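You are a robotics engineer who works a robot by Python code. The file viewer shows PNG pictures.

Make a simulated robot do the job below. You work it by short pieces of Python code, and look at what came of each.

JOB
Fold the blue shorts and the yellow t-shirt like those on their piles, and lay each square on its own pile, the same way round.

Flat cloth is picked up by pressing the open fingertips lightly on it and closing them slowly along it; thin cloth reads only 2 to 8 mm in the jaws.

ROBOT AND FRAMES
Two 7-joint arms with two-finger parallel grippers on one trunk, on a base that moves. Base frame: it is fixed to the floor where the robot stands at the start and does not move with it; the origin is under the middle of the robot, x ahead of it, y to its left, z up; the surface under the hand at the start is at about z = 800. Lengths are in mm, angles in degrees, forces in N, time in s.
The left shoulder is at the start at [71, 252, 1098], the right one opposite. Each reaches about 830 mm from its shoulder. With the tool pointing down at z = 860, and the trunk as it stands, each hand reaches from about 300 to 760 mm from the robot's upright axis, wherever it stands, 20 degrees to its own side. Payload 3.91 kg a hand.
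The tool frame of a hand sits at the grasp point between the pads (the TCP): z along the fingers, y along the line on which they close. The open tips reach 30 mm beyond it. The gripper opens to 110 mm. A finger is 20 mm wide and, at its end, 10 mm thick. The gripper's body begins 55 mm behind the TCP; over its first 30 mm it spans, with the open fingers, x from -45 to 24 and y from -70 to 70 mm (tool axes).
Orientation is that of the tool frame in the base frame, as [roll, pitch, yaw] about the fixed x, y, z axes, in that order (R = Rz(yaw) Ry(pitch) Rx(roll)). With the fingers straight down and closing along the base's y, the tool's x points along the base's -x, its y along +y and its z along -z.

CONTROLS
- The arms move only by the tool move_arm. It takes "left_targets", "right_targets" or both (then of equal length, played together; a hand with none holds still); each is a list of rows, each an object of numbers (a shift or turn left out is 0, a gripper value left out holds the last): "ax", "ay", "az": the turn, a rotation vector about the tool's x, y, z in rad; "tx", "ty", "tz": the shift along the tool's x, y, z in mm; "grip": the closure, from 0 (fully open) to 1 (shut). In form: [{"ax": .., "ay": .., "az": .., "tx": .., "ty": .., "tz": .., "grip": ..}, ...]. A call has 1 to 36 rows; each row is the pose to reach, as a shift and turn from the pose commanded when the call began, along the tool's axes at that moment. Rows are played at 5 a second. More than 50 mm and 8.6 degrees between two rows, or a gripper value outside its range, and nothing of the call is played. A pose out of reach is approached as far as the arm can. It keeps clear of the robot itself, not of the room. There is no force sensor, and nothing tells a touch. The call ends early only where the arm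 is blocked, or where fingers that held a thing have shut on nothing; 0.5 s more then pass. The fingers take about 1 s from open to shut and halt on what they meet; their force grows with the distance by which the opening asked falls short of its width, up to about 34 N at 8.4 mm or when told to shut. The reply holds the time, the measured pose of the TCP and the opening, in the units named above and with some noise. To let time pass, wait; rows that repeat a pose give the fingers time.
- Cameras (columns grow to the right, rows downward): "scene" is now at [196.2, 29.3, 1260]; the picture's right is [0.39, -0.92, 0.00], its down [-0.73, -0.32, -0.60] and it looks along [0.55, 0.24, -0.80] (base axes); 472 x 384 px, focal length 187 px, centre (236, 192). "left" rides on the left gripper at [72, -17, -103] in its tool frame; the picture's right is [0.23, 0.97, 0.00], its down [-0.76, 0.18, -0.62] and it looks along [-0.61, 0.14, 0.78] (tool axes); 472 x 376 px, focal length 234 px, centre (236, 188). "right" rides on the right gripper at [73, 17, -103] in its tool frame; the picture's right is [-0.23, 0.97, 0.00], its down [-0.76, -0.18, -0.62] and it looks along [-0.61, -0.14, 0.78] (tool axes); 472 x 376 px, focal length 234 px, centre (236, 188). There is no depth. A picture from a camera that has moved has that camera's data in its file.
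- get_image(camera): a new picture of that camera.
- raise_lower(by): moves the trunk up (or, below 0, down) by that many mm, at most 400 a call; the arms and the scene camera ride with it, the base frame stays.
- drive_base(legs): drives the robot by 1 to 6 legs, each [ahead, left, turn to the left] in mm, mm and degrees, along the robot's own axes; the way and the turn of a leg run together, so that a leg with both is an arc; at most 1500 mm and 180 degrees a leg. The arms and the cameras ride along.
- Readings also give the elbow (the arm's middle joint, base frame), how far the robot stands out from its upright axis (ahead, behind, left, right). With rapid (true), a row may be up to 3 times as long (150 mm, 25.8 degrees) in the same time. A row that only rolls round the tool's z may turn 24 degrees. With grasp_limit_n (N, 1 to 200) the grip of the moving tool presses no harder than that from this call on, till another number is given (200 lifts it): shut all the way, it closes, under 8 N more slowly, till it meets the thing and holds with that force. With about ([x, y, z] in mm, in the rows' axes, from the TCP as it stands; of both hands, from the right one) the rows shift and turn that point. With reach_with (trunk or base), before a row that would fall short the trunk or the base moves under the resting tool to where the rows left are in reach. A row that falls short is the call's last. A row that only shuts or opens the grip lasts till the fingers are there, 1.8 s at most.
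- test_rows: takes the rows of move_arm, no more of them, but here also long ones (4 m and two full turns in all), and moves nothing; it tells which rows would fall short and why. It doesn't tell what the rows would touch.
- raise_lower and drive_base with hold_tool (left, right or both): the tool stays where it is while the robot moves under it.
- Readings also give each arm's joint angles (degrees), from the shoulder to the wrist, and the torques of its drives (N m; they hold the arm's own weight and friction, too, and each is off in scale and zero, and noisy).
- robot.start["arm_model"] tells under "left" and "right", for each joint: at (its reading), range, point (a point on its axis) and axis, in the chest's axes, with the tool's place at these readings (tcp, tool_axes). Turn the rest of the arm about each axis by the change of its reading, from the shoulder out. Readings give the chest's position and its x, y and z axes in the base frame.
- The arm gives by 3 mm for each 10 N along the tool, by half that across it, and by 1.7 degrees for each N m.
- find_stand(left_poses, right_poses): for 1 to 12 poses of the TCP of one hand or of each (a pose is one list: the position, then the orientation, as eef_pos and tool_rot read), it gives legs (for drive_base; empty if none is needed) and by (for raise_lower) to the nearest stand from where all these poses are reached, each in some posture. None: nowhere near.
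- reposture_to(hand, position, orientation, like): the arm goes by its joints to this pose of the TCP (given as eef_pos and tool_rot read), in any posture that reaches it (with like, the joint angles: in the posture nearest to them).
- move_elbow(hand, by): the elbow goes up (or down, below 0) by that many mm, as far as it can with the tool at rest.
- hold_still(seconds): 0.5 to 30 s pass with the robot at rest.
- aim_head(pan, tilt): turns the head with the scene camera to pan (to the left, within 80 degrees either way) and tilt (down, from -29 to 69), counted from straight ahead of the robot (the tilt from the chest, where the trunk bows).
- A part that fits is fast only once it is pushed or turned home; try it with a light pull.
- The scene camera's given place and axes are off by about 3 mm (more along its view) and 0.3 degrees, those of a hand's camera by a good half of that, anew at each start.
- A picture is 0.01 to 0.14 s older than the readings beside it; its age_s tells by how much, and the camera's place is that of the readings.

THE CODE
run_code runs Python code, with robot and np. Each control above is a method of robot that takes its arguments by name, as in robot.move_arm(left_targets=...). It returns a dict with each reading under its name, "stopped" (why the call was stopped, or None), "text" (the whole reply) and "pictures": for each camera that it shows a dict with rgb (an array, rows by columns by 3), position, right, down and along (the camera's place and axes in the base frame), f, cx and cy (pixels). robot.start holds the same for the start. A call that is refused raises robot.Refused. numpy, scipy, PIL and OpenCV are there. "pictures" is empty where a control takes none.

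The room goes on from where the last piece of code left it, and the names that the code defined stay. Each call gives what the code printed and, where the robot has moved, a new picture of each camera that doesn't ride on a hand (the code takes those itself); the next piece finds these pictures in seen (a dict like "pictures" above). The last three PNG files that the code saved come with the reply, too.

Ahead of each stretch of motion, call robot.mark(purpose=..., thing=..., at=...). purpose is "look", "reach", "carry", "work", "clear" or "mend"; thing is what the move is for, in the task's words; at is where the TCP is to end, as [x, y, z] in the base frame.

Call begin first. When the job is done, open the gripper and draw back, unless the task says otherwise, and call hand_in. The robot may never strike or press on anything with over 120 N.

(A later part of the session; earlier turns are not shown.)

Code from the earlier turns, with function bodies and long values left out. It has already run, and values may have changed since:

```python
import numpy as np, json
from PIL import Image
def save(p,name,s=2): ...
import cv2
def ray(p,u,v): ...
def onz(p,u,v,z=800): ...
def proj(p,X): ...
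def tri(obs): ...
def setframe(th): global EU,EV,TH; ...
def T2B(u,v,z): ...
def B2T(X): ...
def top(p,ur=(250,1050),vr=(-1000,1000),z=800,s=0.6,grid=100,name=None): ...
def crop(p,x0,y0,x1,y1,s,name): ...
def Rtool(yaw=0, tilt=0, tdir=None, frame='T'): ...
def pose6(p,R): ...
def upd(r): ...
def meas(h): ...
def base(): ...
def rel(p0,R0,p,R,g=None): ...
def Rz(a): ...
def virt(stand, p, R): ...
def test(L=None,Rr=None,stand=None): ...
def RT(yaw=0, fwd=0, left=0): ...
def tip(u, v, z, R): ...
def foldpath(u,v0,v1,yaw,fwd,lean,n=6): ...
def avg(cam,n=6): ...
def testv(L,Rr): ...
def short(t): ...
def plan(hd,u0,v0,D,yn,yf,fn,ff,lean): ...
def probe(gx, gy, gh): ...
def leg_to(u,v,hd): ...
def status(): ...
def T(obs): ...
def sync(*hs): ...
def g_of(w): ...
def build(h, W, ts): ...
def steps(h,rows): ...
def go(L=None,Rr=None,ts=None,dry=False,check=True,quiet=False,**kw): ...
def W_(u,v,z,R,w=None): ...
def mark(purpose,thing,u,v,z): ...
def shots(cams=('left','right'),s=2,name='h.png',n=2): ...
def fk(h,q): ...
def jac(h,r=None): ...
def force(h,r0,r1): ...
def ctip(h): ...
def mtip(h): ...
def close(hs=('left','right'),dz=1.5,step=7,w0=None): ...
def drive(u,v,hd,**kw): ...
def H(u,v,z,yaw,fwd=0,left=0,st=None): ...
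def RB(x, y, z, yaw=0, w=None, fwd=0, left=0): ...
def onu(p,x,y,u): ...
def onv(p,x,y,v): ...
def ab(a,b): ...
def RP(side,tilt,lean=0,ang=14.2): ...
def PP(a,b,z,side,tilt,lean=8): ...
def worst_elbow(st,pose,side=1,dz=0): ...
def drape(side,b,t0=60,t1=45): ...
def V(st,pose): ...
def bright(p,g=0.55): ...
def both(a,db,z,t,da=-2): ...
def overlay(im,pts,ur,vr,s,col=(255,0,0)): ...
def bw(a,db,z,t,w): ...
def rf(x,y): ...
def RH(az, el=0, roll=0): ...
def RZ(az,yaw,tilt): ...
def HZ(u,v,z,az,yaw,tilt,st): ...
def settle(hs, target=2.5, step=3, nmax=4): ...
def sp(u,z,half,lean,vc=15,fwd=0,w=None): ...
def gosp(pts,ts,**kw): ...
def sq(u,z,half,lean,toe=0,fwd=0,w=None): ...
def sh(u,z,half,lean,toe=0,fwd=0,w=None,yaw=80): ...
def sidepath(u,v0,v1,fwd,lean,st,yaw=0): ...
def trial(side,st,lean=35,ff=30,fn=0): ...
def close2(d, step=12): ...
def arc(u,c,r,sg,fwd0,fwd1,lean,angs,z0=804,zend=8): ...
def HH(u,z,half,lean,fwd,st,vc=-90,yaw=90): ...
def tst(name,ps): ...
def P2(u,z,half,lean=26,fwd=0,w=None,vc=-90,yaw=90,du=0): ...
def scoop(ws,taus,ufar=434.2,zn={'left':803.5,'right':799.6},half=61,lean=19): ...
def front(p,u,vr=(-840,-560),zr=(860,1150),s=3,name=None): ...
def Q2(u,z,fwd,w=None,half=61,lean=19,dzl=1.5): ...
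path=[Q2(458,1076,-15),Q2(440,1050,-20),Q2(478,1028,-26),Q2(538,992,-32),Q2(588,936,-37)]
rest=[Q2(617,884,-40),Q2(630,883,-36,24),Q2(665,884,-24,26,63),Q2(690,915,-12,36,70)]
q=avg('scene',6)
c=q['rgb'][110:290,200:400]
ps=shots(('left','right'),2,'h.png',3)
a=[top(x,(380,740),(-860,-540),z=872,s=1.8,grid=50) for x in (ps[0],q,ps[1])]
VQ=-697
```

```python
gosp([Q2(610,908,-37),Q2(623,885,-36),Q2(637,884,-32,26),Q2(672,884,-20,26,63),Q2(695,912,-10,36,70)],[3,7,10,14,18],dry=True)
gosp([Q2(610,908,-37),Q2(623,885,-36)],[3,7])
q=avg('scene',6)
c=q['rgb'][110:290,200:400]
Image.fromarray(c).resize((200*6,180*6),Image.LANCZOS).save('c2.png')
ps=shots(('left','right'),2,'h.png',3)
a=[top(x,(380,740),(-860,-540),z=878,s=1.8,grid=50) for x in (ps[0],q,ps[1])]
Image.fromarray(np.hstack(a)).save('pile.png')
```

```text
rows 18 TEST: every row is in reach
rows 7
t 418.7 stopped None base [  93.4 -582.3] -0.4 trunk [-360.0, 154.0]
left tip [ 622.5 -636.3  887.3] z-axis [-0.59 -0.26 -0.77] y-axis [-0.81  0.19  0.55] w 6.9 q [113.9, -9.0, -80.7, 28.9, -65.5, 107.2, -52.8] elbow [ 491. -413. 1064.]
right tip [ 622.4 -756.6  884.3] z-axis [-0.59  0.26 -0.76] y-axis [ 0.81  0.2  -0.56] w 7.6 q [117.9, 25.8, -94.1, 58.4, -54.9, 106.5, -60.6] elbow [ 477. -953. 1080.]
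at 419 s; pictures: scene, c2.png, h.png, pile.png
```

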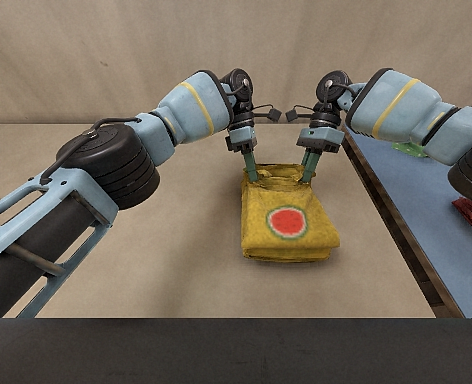

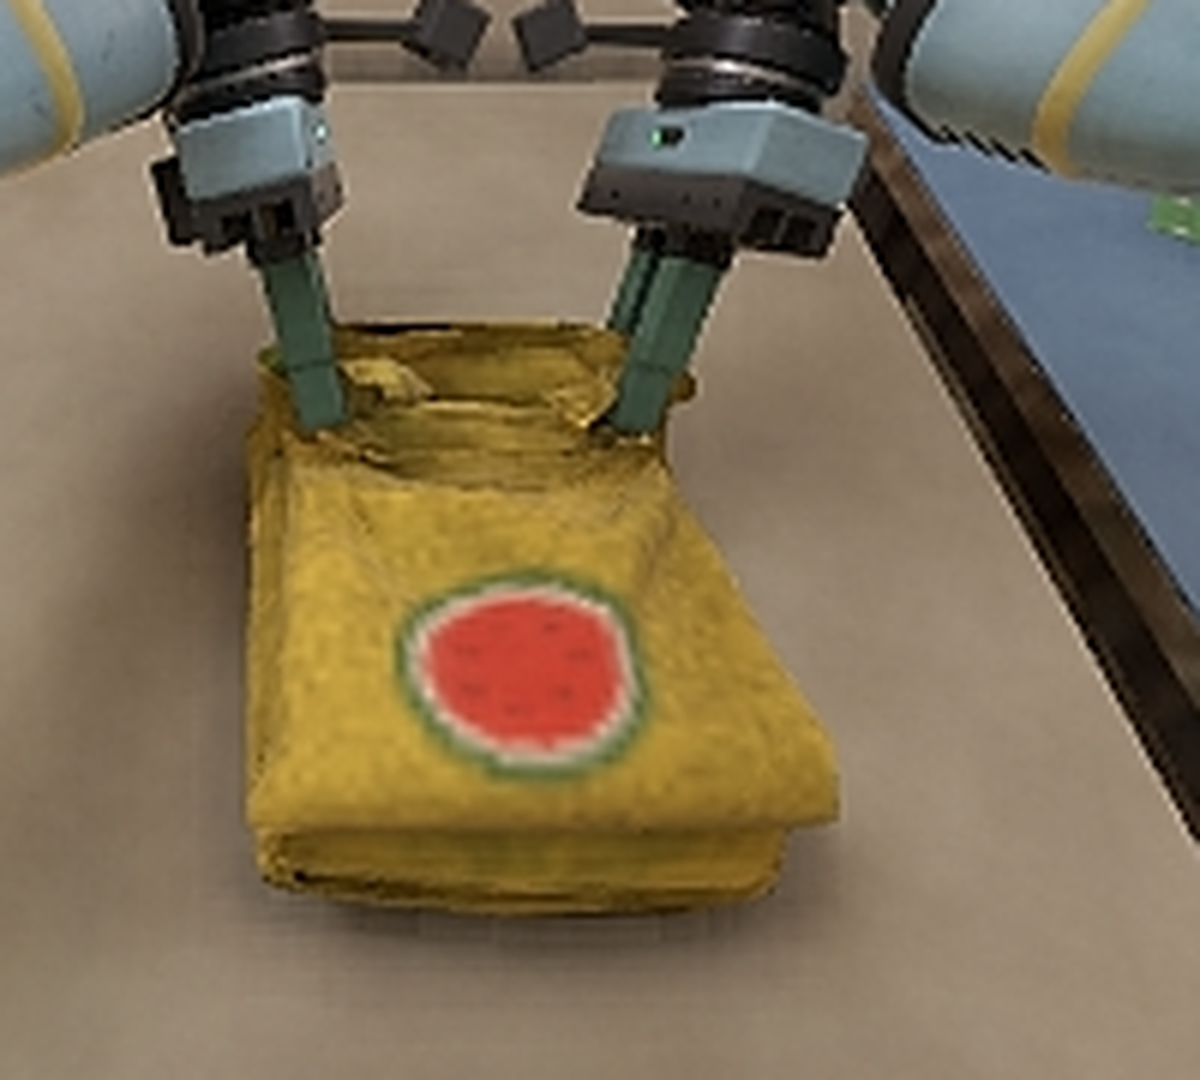

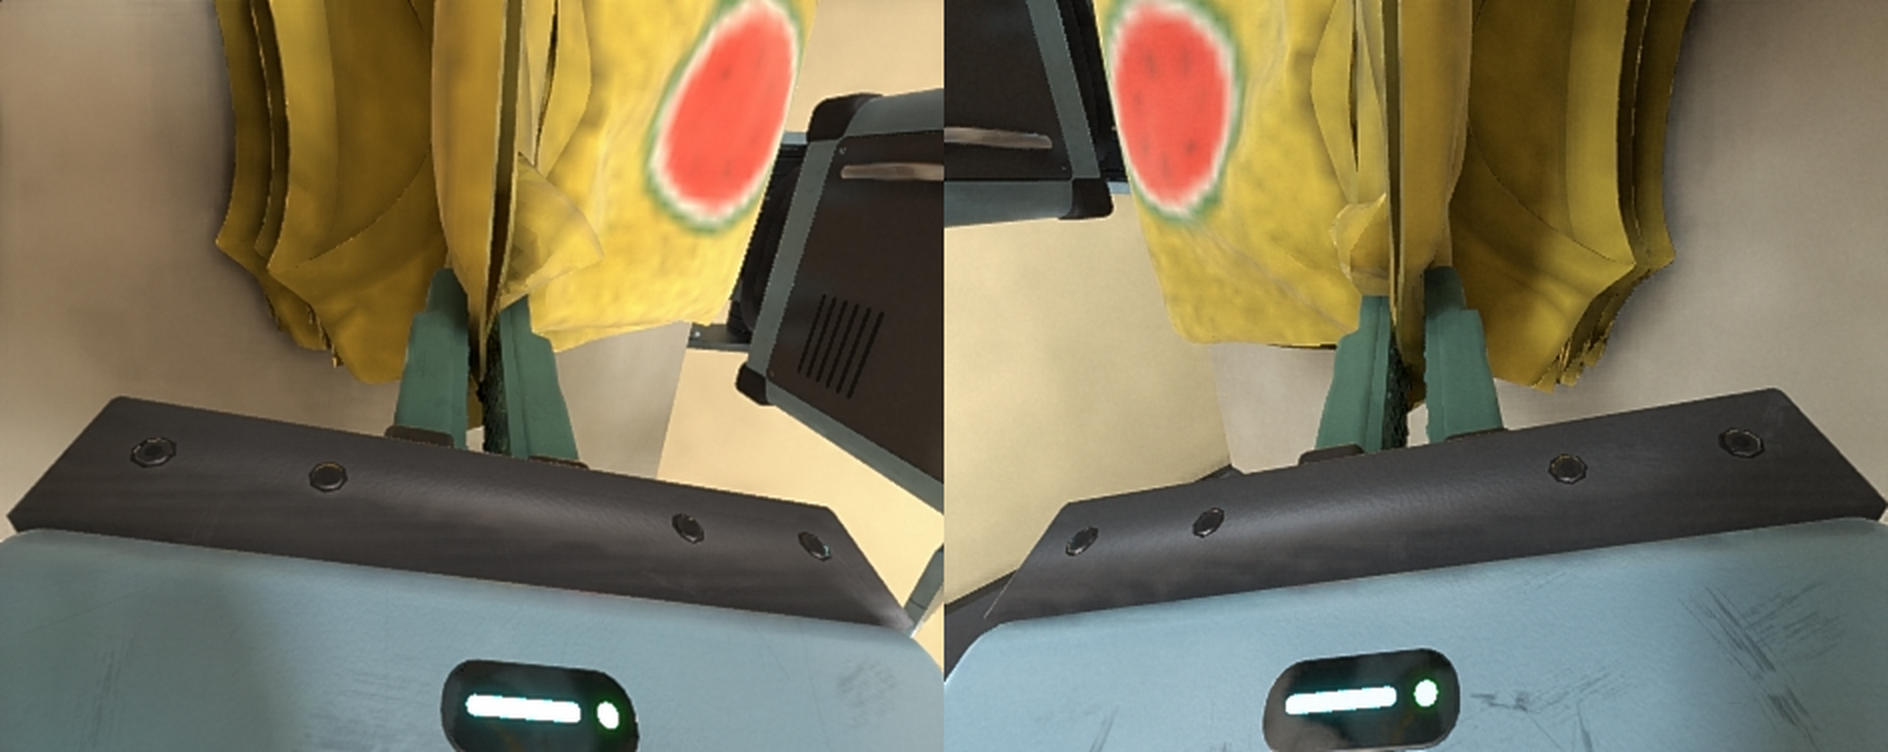

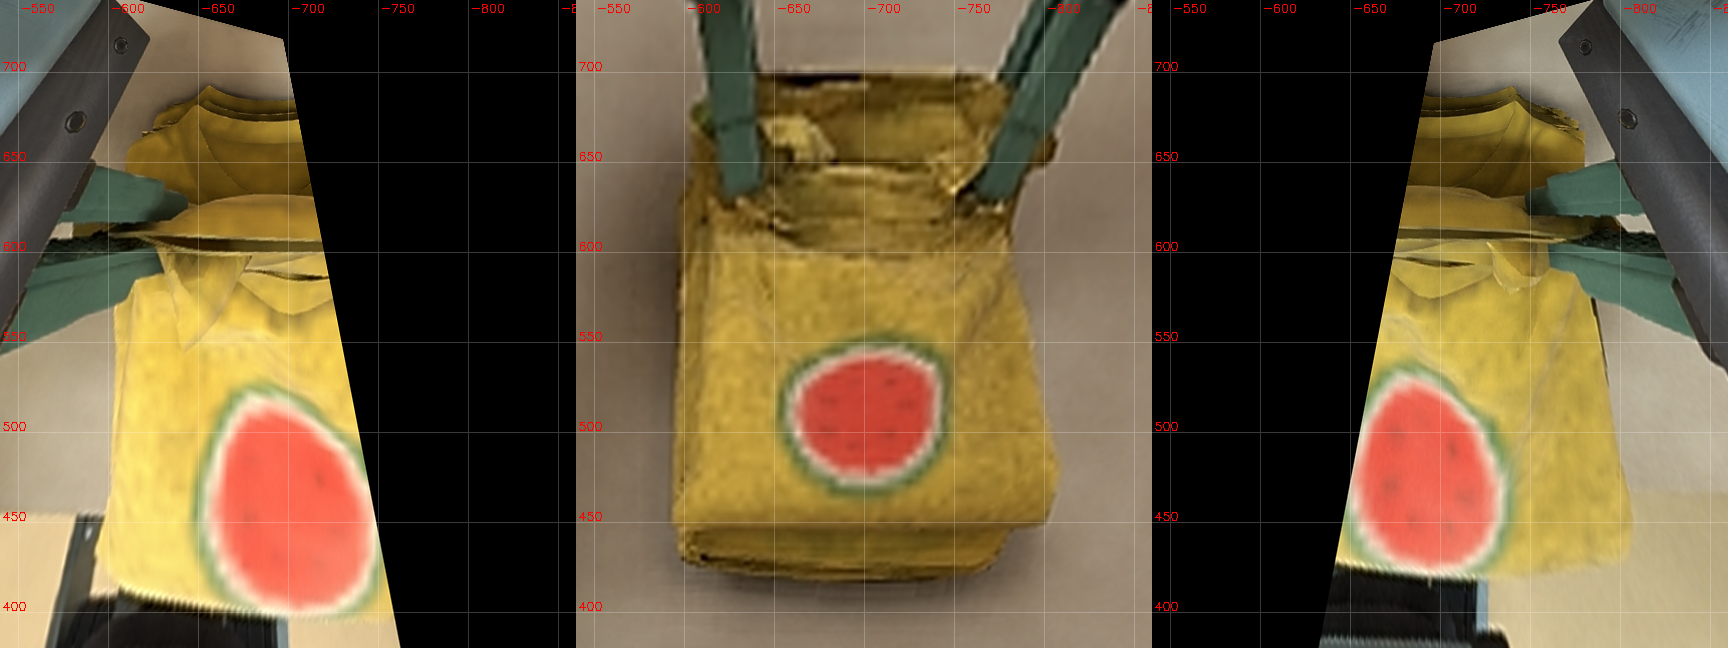

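```python
mark('clear','yellow t-shirt',700,-697,940)
gosp([Q2(637,884,-32,26),Q2(672,884,-20,26,63),Q2(695,912,-10,36,70)],[3,7,11])
q=avg('scene',6)
c=q['rgb'][110:290,200:400]
Image.fromarray(c).resize((200*6,180*6),Image.LANCZOS).save('c2.png')
ps=shots(('left','right'),2,'h.png',4); L29,R26=ps; S56=q
a=[top(x,(380,740),(-860,-540),z=872,s=1.8,grid=50) for x in (ps[0],q,ps[1])]
Image.fromarray(np.hstack(a)).save('pile.png')
```

```text
rows 11
t 421.6 stopped None base [  93.4 -582.3] -0.4 trunk [-360.0, 154.0]
left tip [ 694.2 -626.7  914.5] z-axis [-0.17 -0.32 -0.93] y-axis [-0.99  0.06  0.16] w 36.1 q [119.1, 1.7, -82.6, 49.0, -75.5, 87.7, -43.9] elbow [ 502. -351. 1095.]
right tip [ 694.2 -765.9  911.4] z-axis [-0.17  0.32 -0.93] y-axis [ 0.98  0.06 -0.16] w 36.8 q [123.4, 32.0, -92.8, 66.9, -65.6, 88.0, -57.6] elbow [ 462. -985. 1113.]
at 422 s; pictures: scene, c2.png, h.png, pile.png
```

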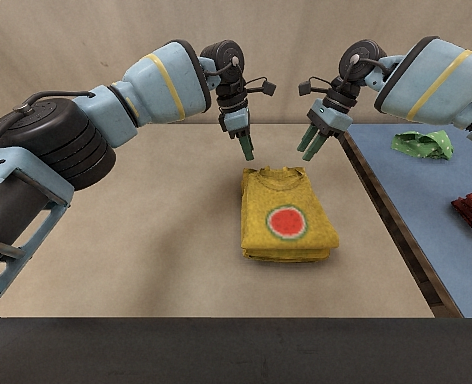

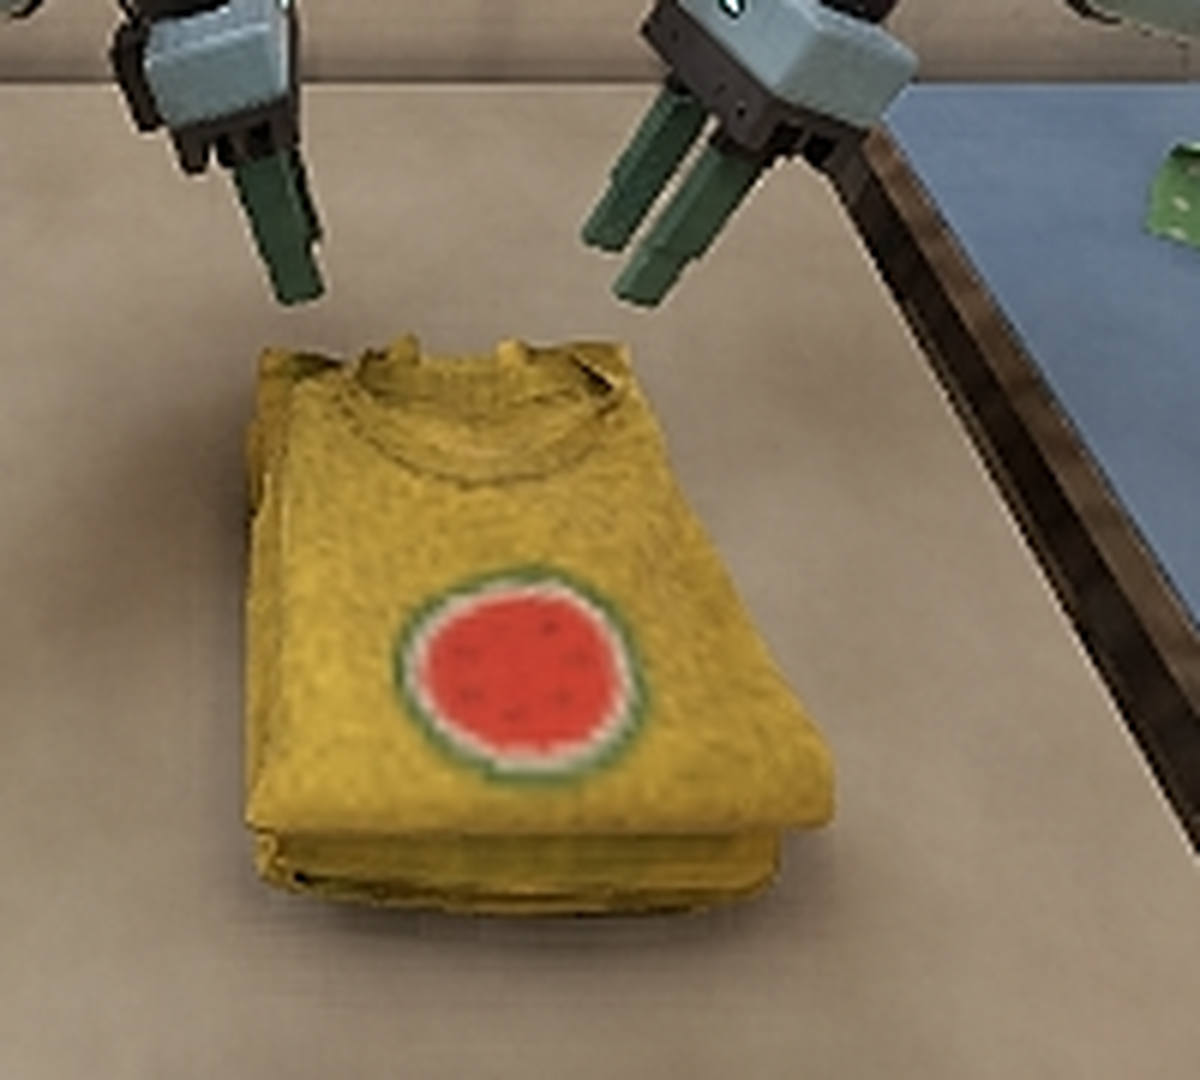

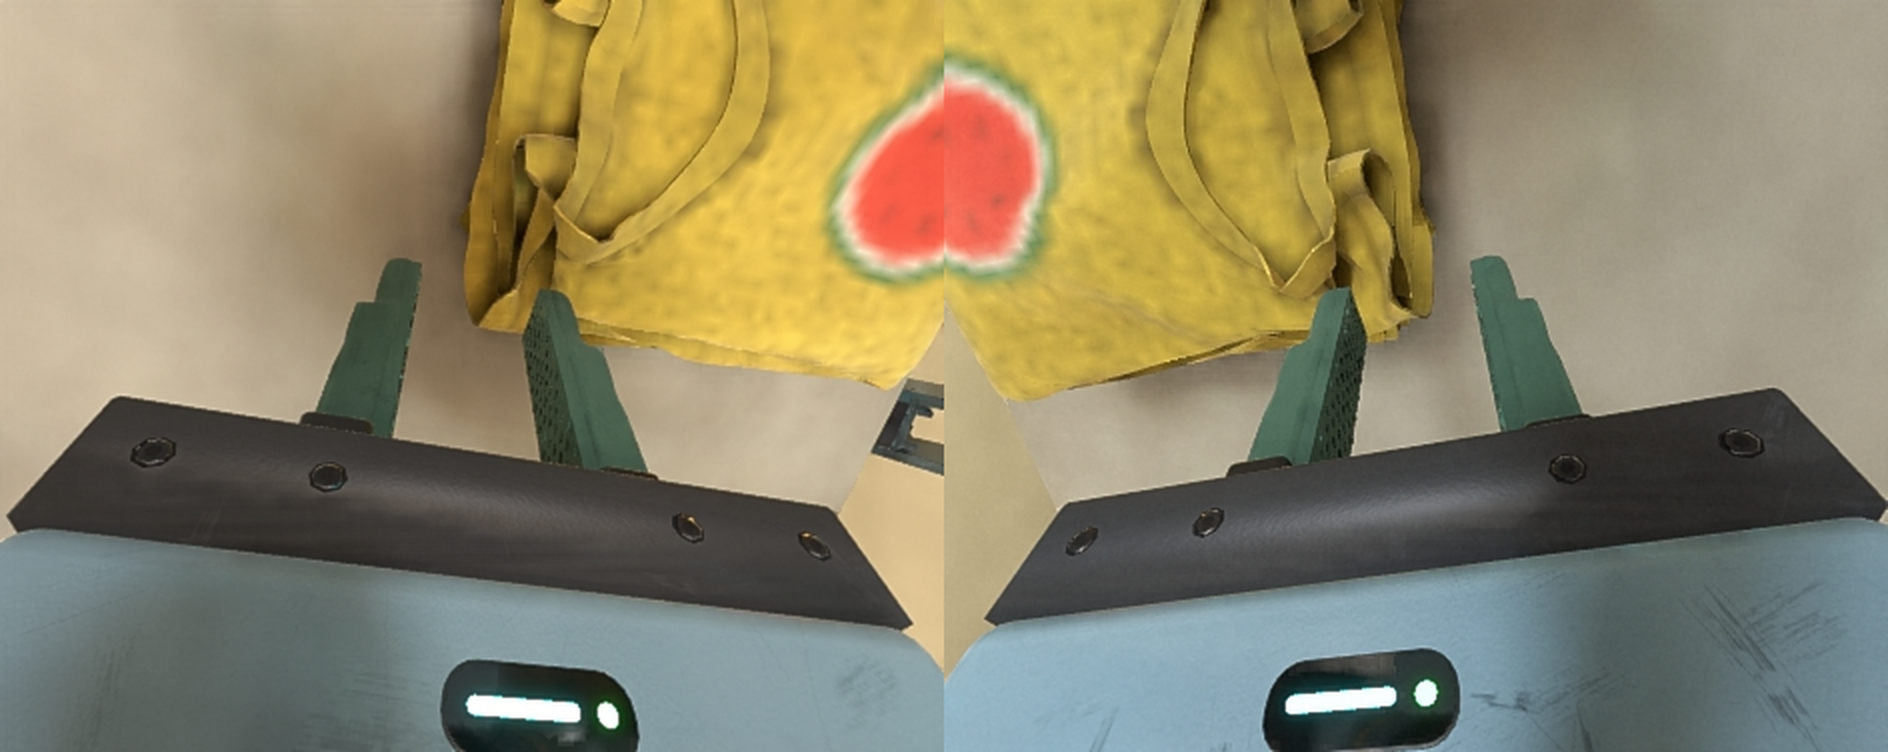

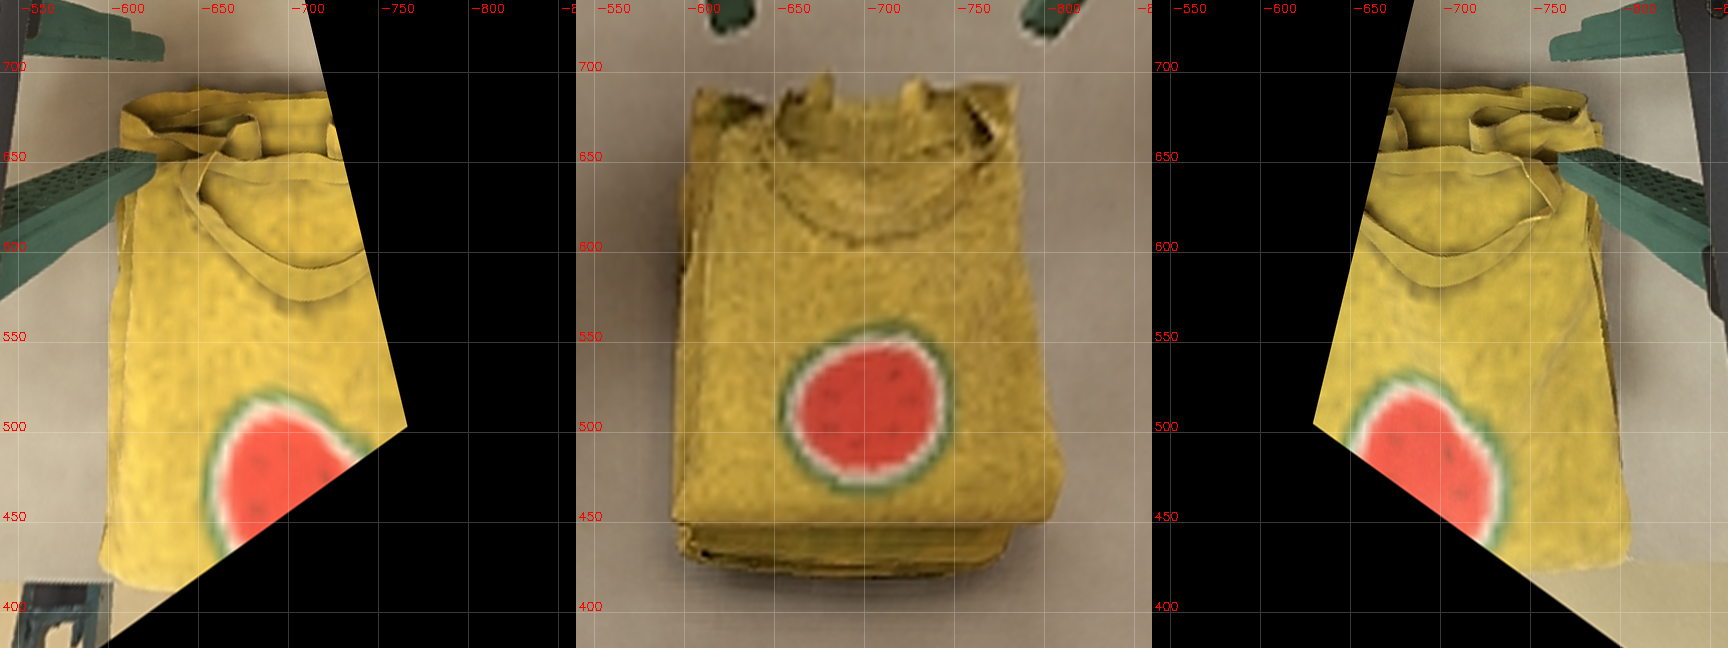

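```python
L29=avg('left',8);R26=avg('right',8);S56=avg('scene',8)
def cg(p,x0,y0,x1,y1,s):
    im=np.array(Image.fromarray(p['rgb'][y0:y1,x0:x1]).resize(((x1-x0)*s,(y1-y0)*s),Image.LANCZOS))
    for x in range((x0//20+1)*20,x1,20):
        cv2.line(im,((x-x0)*s,0),((x-x0)*s,8),(255,0,0),1);cv2.putText(im,str(x),((x-x0)*s-12,20),0,.4,(255,0,0),1)
    for y in range((y0//20+1)*20,y1,20):
        cv2.line(im,(0,(y-y0)*s),(8,(y-y0)*s),(255,0,0),1);cv2.putText(im,str(y),(10,(y-y0)*s+4),0,.4,(255,0,0),1)
    return im
Image.fromarray(cg(L29,220,0,472,210,5)).save('a.png')
Image.fromarray(cg(R26,0,0,260,210,5)).save('b.png')
Image.fromarray(cg(S56,230,155,350,270,10)).save('c.png')
```

```text
at 422 s; pictures: a.png, b.png, c.png
```

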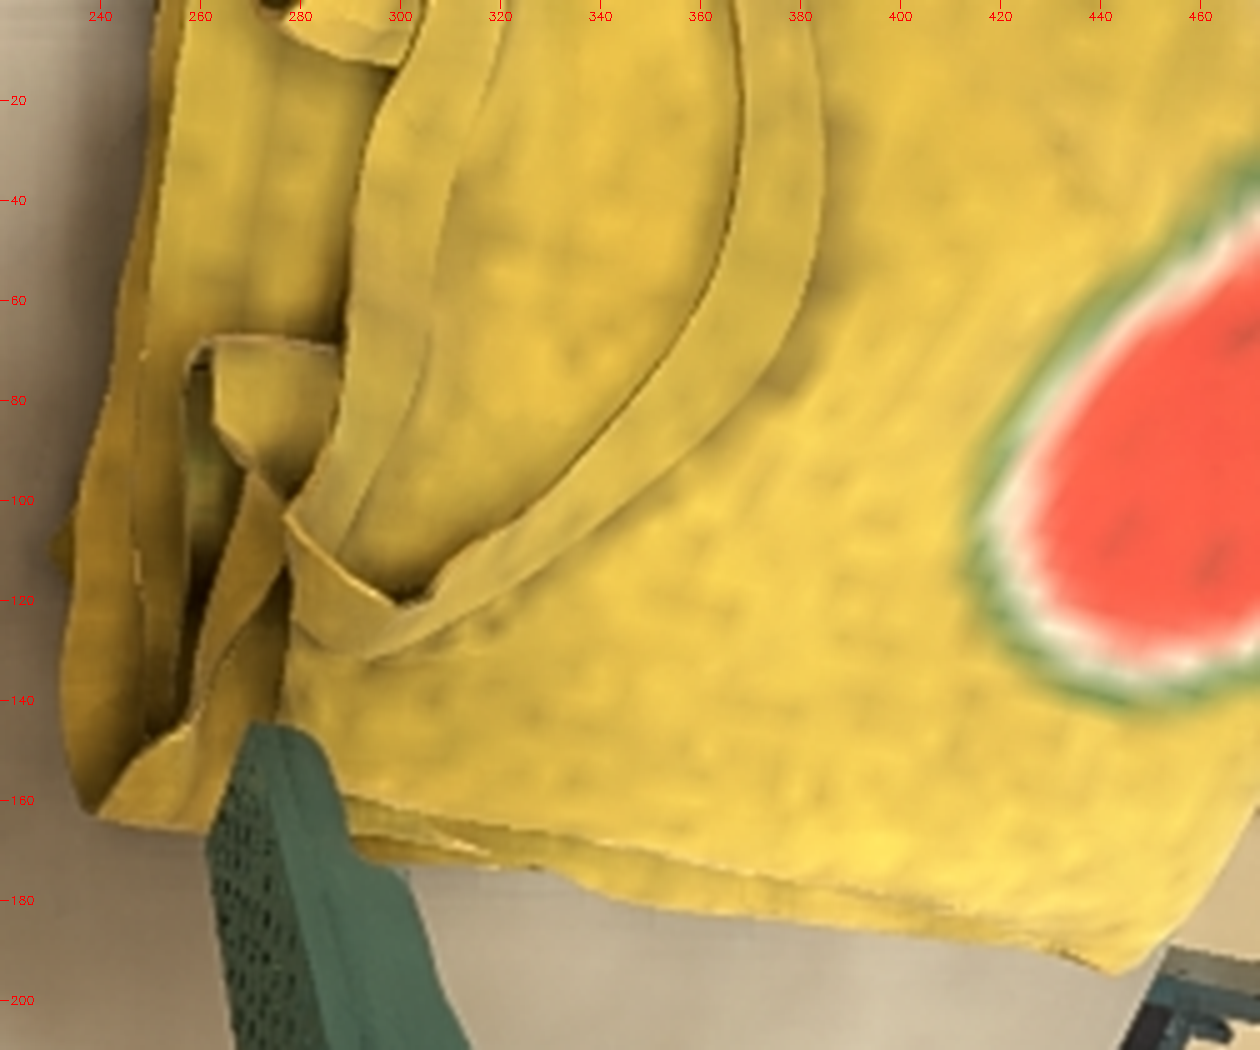

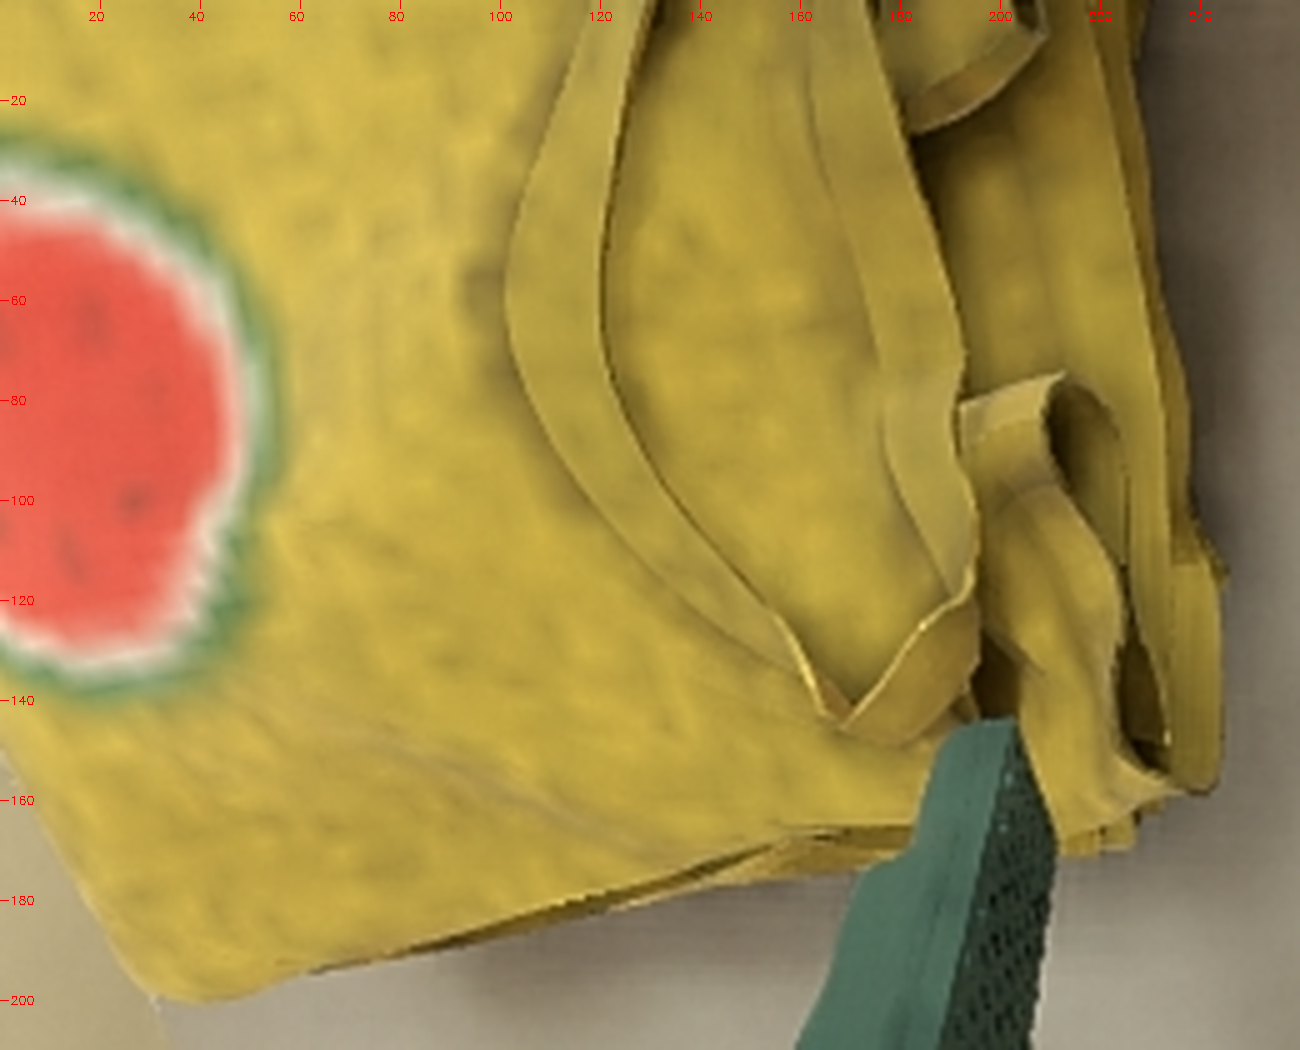

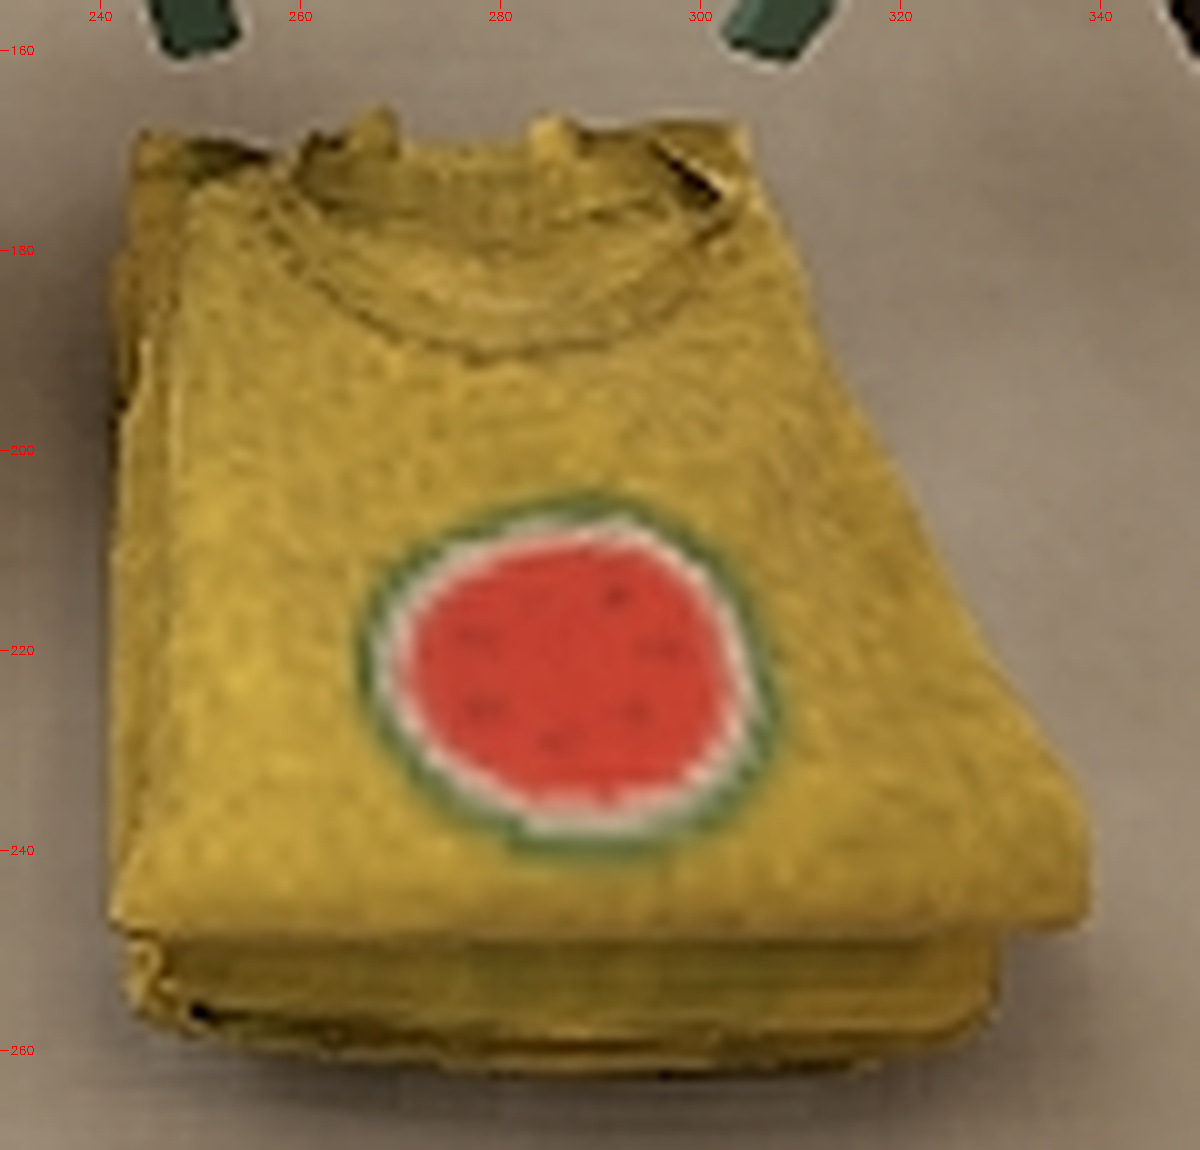

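```python
F={'flapL':[(L29,263,68),(R26,209,7),(S56,268,166)],'flapR':[(R26,212,75),(S56,285,167)],
'collar bottom':[(L29,385,35),(R26,101,60),(S56,280,190.5)],
'seed1':[(R26,19,65),(S56,291.5,214.5)],'seed2':[(R26,27,100),(S56,297,219.5)],'seed3':[(L29,445,107),(S56,277.5,218.5)],'seed4':[(L29,462,113),(S56,278.5,226)],
'foldL':[(L29,443,194),(S56,241.5,246)],'foldR':[(R26,35,199),(S56,339,243)],
'neckL':[(L29,277,103),(S56,260,171)],'neckR':[(R26,193,119),(S56,295,169)],
'hemL':[(L29,238,163),(S56,244,168)],'hemR':[(R26,242,158),(S56,304,168)],'shL':[(L29,280,158),(S56,249,174)],
'backcollar':[(L29,291,45),(R26,188,48),(S56,277,177)]}
for k,o in F.items():
    try: print(k,T(o))
    except Exception as e:
        print(k,T([(a,(b,c)) for a,b,c in o]))
```

```text
flapL (array([ 681.6, -678.3,  887.7]), [array([-5.3,  1.9]), array([-4.6, -3.4]), array([1.3, 0.2])])
flapR (array([ 678. , -720.2,  888.6]), [array([-0.4,  2.9]), array([-0.6, -0.2])])
collar bottom (array([ 596.6, -701.7,  892.8]), [array([-11.1,  23.2]), array([ 0.7, 11.8]), array([ 2.7, -2.2])])
seed1 (array([ 521.1, -695.8,  896.5]), [array([ 1. , 17.5]), array([-5.8, -1.3])])
seed2 (array([ 509.1, -713.8,  890.6]), [array([0.2, 7.8]), array([-3. , -0.4])])
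seed3 (array([ 510.1, -678.7,  892.1]), [array([-1.8,  2.5]), array([ 1. , -0.1])])
seed4 (array([ 490.4, -677.3,  893.9]), [array([-1.4,  1.9]), array([ 0.8, -0.1])])
foldL (array([ 449.2, -596.9,  883.8]), [array([-1.3,  2.3]), array([1.3, 0.2])])
foldR (array([ 455.3, -800. ,  883.4]), [array([-0.1,  0.1]), array([-0.1, -0. ])])
neckL (array([ 663. , -655.1,  887.5]), [array([-2.1,  6.4]), array([1.7, 0. ])])
neckR (array([ 661.5, -744.7,  896.4]), [array([-0. ,  0.5]), array([-0.1, -0. ])])
hemL (array([ 682.3, -608.3,  879.8]), [array([-0.6,  1.7]), array([0.5, 0.1])])
hemR (array([ 686.8, -781.1,  874.9]), [array([-0.1,  0.6]), array([-0.2,  0. ])])
shL (array([ 650.7, -619.4,  888.7]), [array([-0.1,  0.2]), array([0.1, 0. ])])
backcollar (array([ 656.3, -698.8,  872.4]), [array([-3. ,  3.9]), array([-2.1,  5.4]), array([-0.2, -0.5])])
at 422 s; pictures: none, as the robot has not moved
```

```python
def FR(u,z,t,w,v=-699,lean=0):
    # right hand: the far finger's pad edge at (u,z)
    R=RT(-90,t,lean); y=B2T(R[:,1]); wk=max(w,3)
    return W_(u-wk/2*y[0],v-wk/2*y[1],z-wk/2*y[2],R,w)
for t in (-30,-35):
  for lean in (0,6):
    Rw=[FR(700,915,-15,32,-735,10),FR(672,885,t+3,30,lean=lean),FR(668,868,t,30,lean=lean),FR(647,868,t,30,lean=lean),FR(647,869,t,0,lean=lean),FR(665,888,t+3,0,lean=lean),FR(682,882,t+8,0,lean=lean),FR(705,890,-15,24,lean=lean)]
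    print(t,lean,short(testv(None,[w[:2]+(None,) for w in Rw])))
for fw in (5,12,20):
    tst(f'fold {fw}',[HH(480,930,90,19,fw,None,-699),HH(472,868,76,19,fw,None,-699),HH(445,872,76,19,fw,None,-699),HH(425,900,80,19,fw,None,-699)])
```

```text
-30 0 right hand would fall short: row 2, 3, 4, 5, 6, 7, 8 (row 2: the arm would meet the other arm; short by 9.0 mm and 3.0 degrees; the last pose is in reach with the trunk moved by -50.0 mm
-30 6 every row is in reach
-35 0 right hand would fall short: row 8 (row 8: the arm would meet the other arm; short by 13.0 mm and 11.0 degrees; the last pose is in reach with the trunk moved by -50.0 mm
-35 6 every row is in reach
fold 5 : right hand would fall short: row 4 (row 4: joint 4 at its end (1 is at the shoulder); short by 24.0 mm and 0.0 degrees; the last pose is in reach with the trunk moved by 100.0 mm
fold 12 : right hand would fall short: row 3, 4 (row 3: joint 4 at its end (1 is at the shoulder); short by 22.0 mm and 0.0 degrees; the last pose is in reach with the trunk moved by 100.0 mm
fold 20 : right hand would fall short: row 1, 2, 3, 4 (row 1: joint 4 at its end (1 is at the shoulder); short by 11.0 mm and 1.0 degrees; the last pose is in reach with the trunk moved by 150.0 mm
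at 422 s; pictures: scene
```

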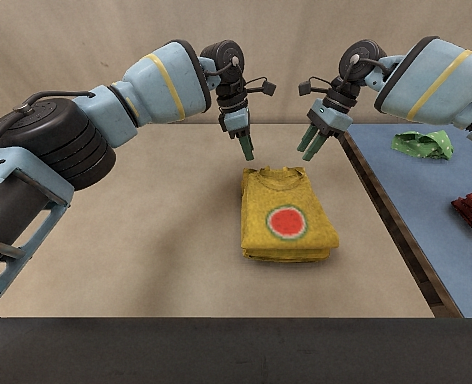

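```python
mark('mend','yellow t-shirt collar',675,-699,915)
go([W_(670,-580,930,RT(90,-5,-17)),W_(620,-540,940,RT(90,0,-15))],[FR(700,912,-18,32,-735,12),FR(674,884,-31,30,lean=3)],[3,7])
def look(zt=875,cams=('left','right')):
    global Lq,Rq,Sq
    Lq=avg('left',5);Rq=avg('right',5);Sq=avg('scene',5)
    im=np.hstack([Lq['rgb'][:230],Rq['rgb'][:230]]);im=Image.fromarray(im);im.resize((im.width*2,im.height*2),Image.LANCZOS).save('h.png')
    Image.fromarray(cg(Sq,215,130,365,275,7)).save('c.png')
    a=[top(x,(400,730),(-830,-570),z=zt,s=2.2,grid=50) for x in (Lq,Sq,Rq)]
    Image.fromarray(np.hstack(a)).save('pile.png')
look()
```

```text
rows 7
t 423.5 stopped None base [  93.5 -582.2] -0.5 trunk [-360.0, 154.0]
left tip [ 619.7 -539.   941. ] z-axis [ 0.   -0.27 -0.96] y-axis [-1.  0. -0.] w 36.1 q [123.5, 26.7, -85.2, 94.5, -80.9, 81.7, -21.7] elbow [ 479. -208. 1119.]
right tip [ 660.6 -697.7  892.3] z-axis [-0.52  0.04 -0.85] y-axis [ 0.85  0.03 -0.52] w 30.8 q [121.3, 6.6, -98.9, 39.4, -63.2, 110.6, -56.1] elbow [ 499. -844. 1100.]
at 423 s; pictures: scene, h.png, c.png, pile.png
```

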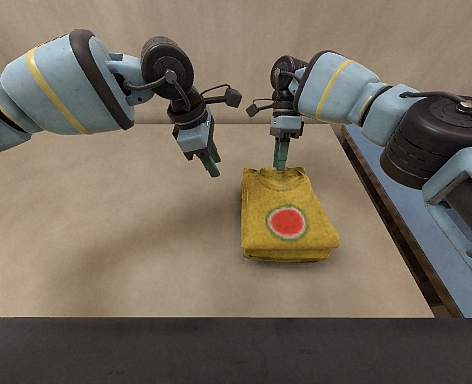

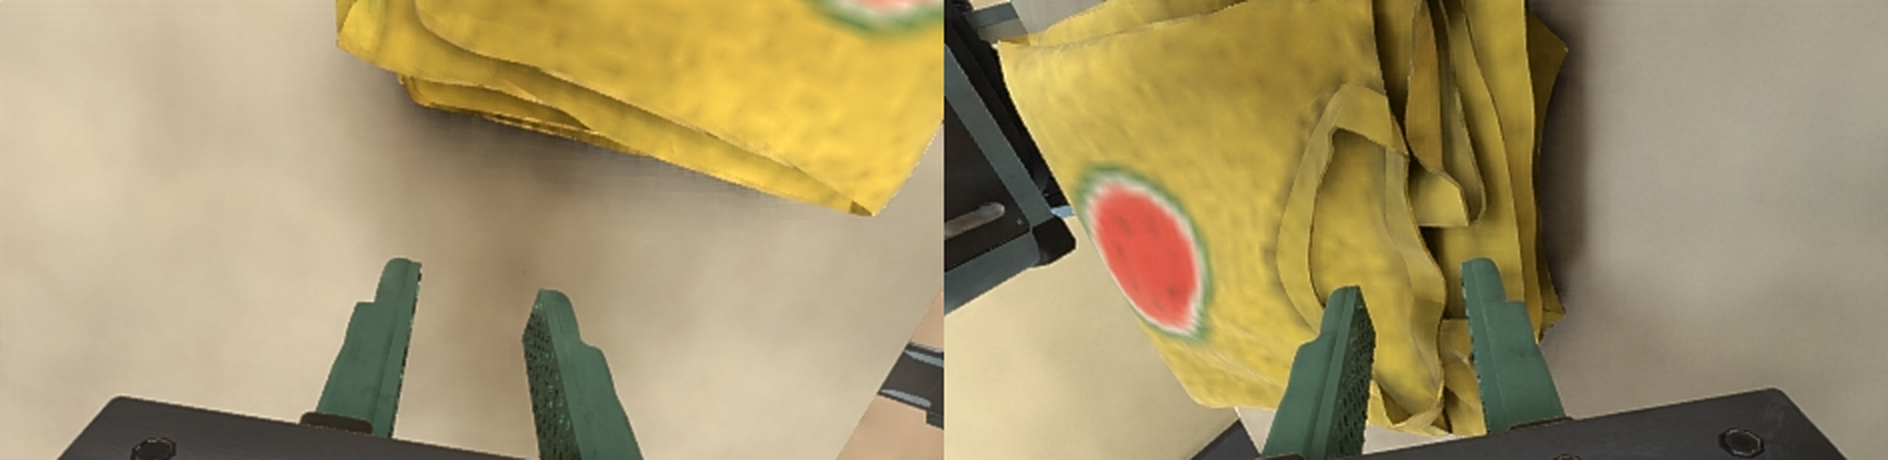

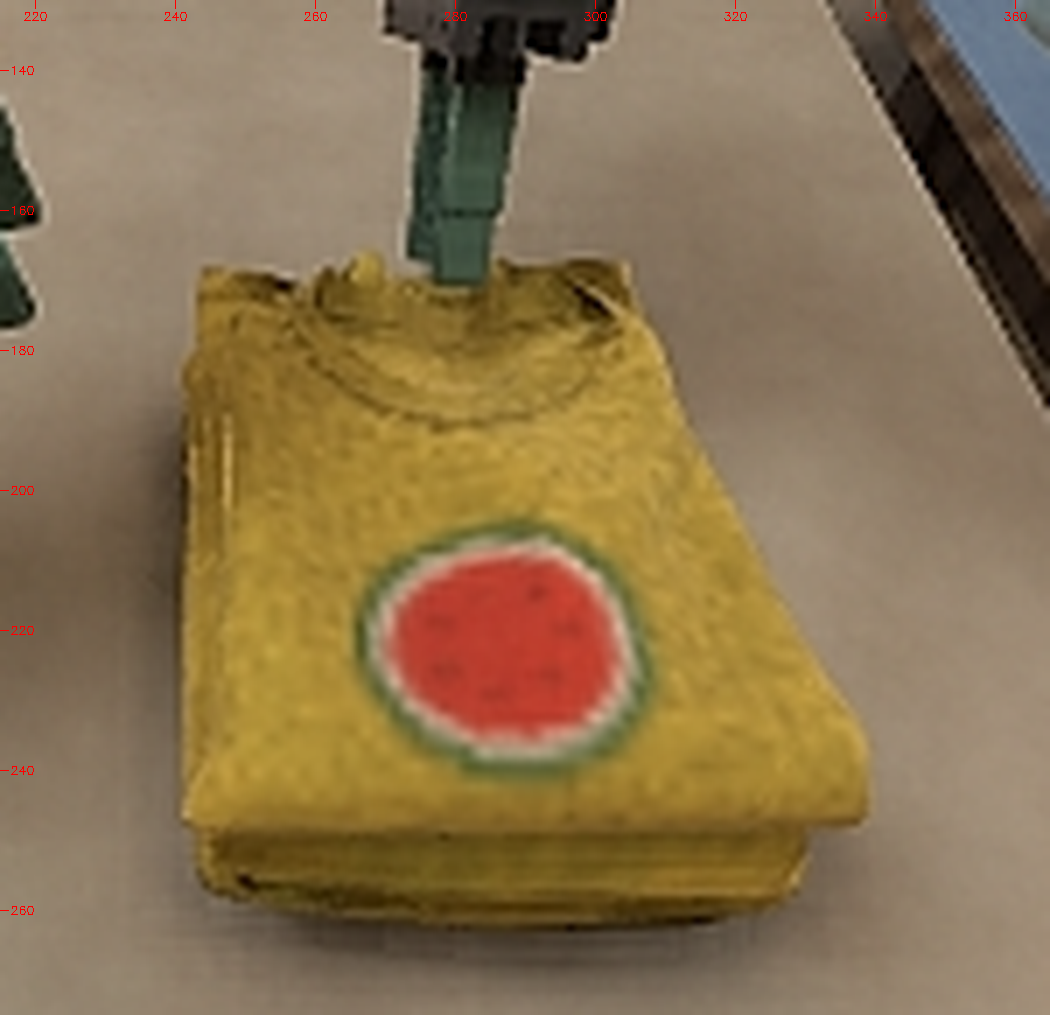

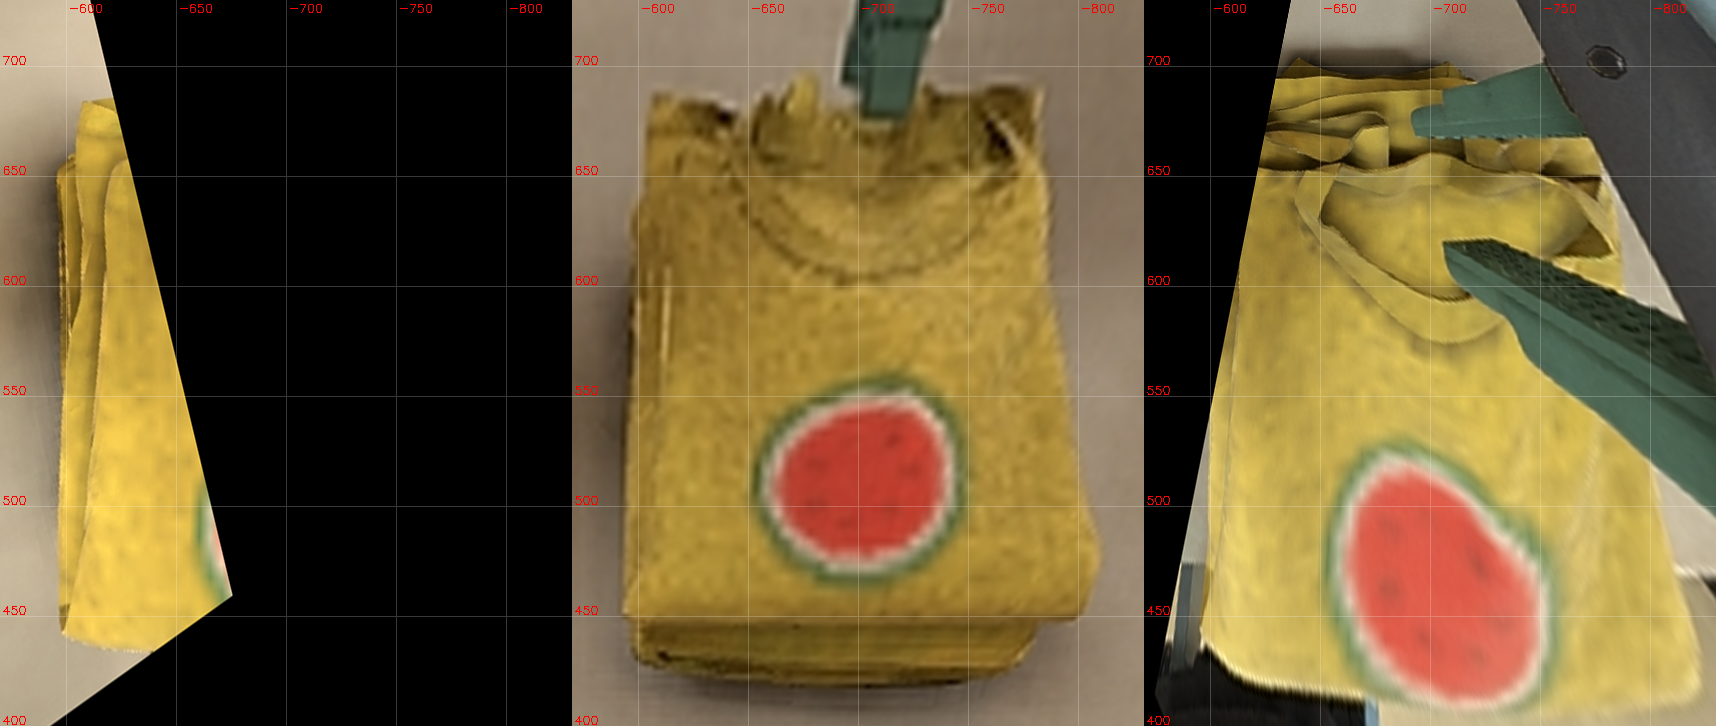

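```python
mark('mend','yellow t-shirt collar',652,-699,900)
go(None,[FR(668,867,-33,30,v=-700,lean=3),FR(659,864,-34,30,v=-700,lean=3),FR(649,864,-35,30,v=-700,lean=3)],[3,5,7])
print((mtip('right')-ctip('right')).round(1))
look()
Image.fromarray(cg(avg('right',6),130,40,330,220,6)).save('h.png')
```

```text
rows 7
t 425.1 stopped None base [  93.4 -582.3] -0.4 trunk [-360.0, 154.0]
left tip [ 619.4 -540.   940.8] z-axis [ 0.   -0.26 -0.96] y-axis [-1.  0. -0.] w 36.1 q [123.4, 26.6, -85.2, 94.3, -80.8, 81.8, -21.9] elbow [ 480. -209. 1118.]
right tip [ 638.4 -699.1  876. ] z-axis [-0.56  0.04 -0.83] y-axis [ 0.83  0.03 -0.56] w 30.6 q [119.4, 10.0, -98.3, 46.8, -61.9, 109.6, -52.0] elbow [ 498. -864. 1090.]
[1.7 1.3 3.5]
at 425 s; pictures: scene, c.png, pile.png, h.png
```

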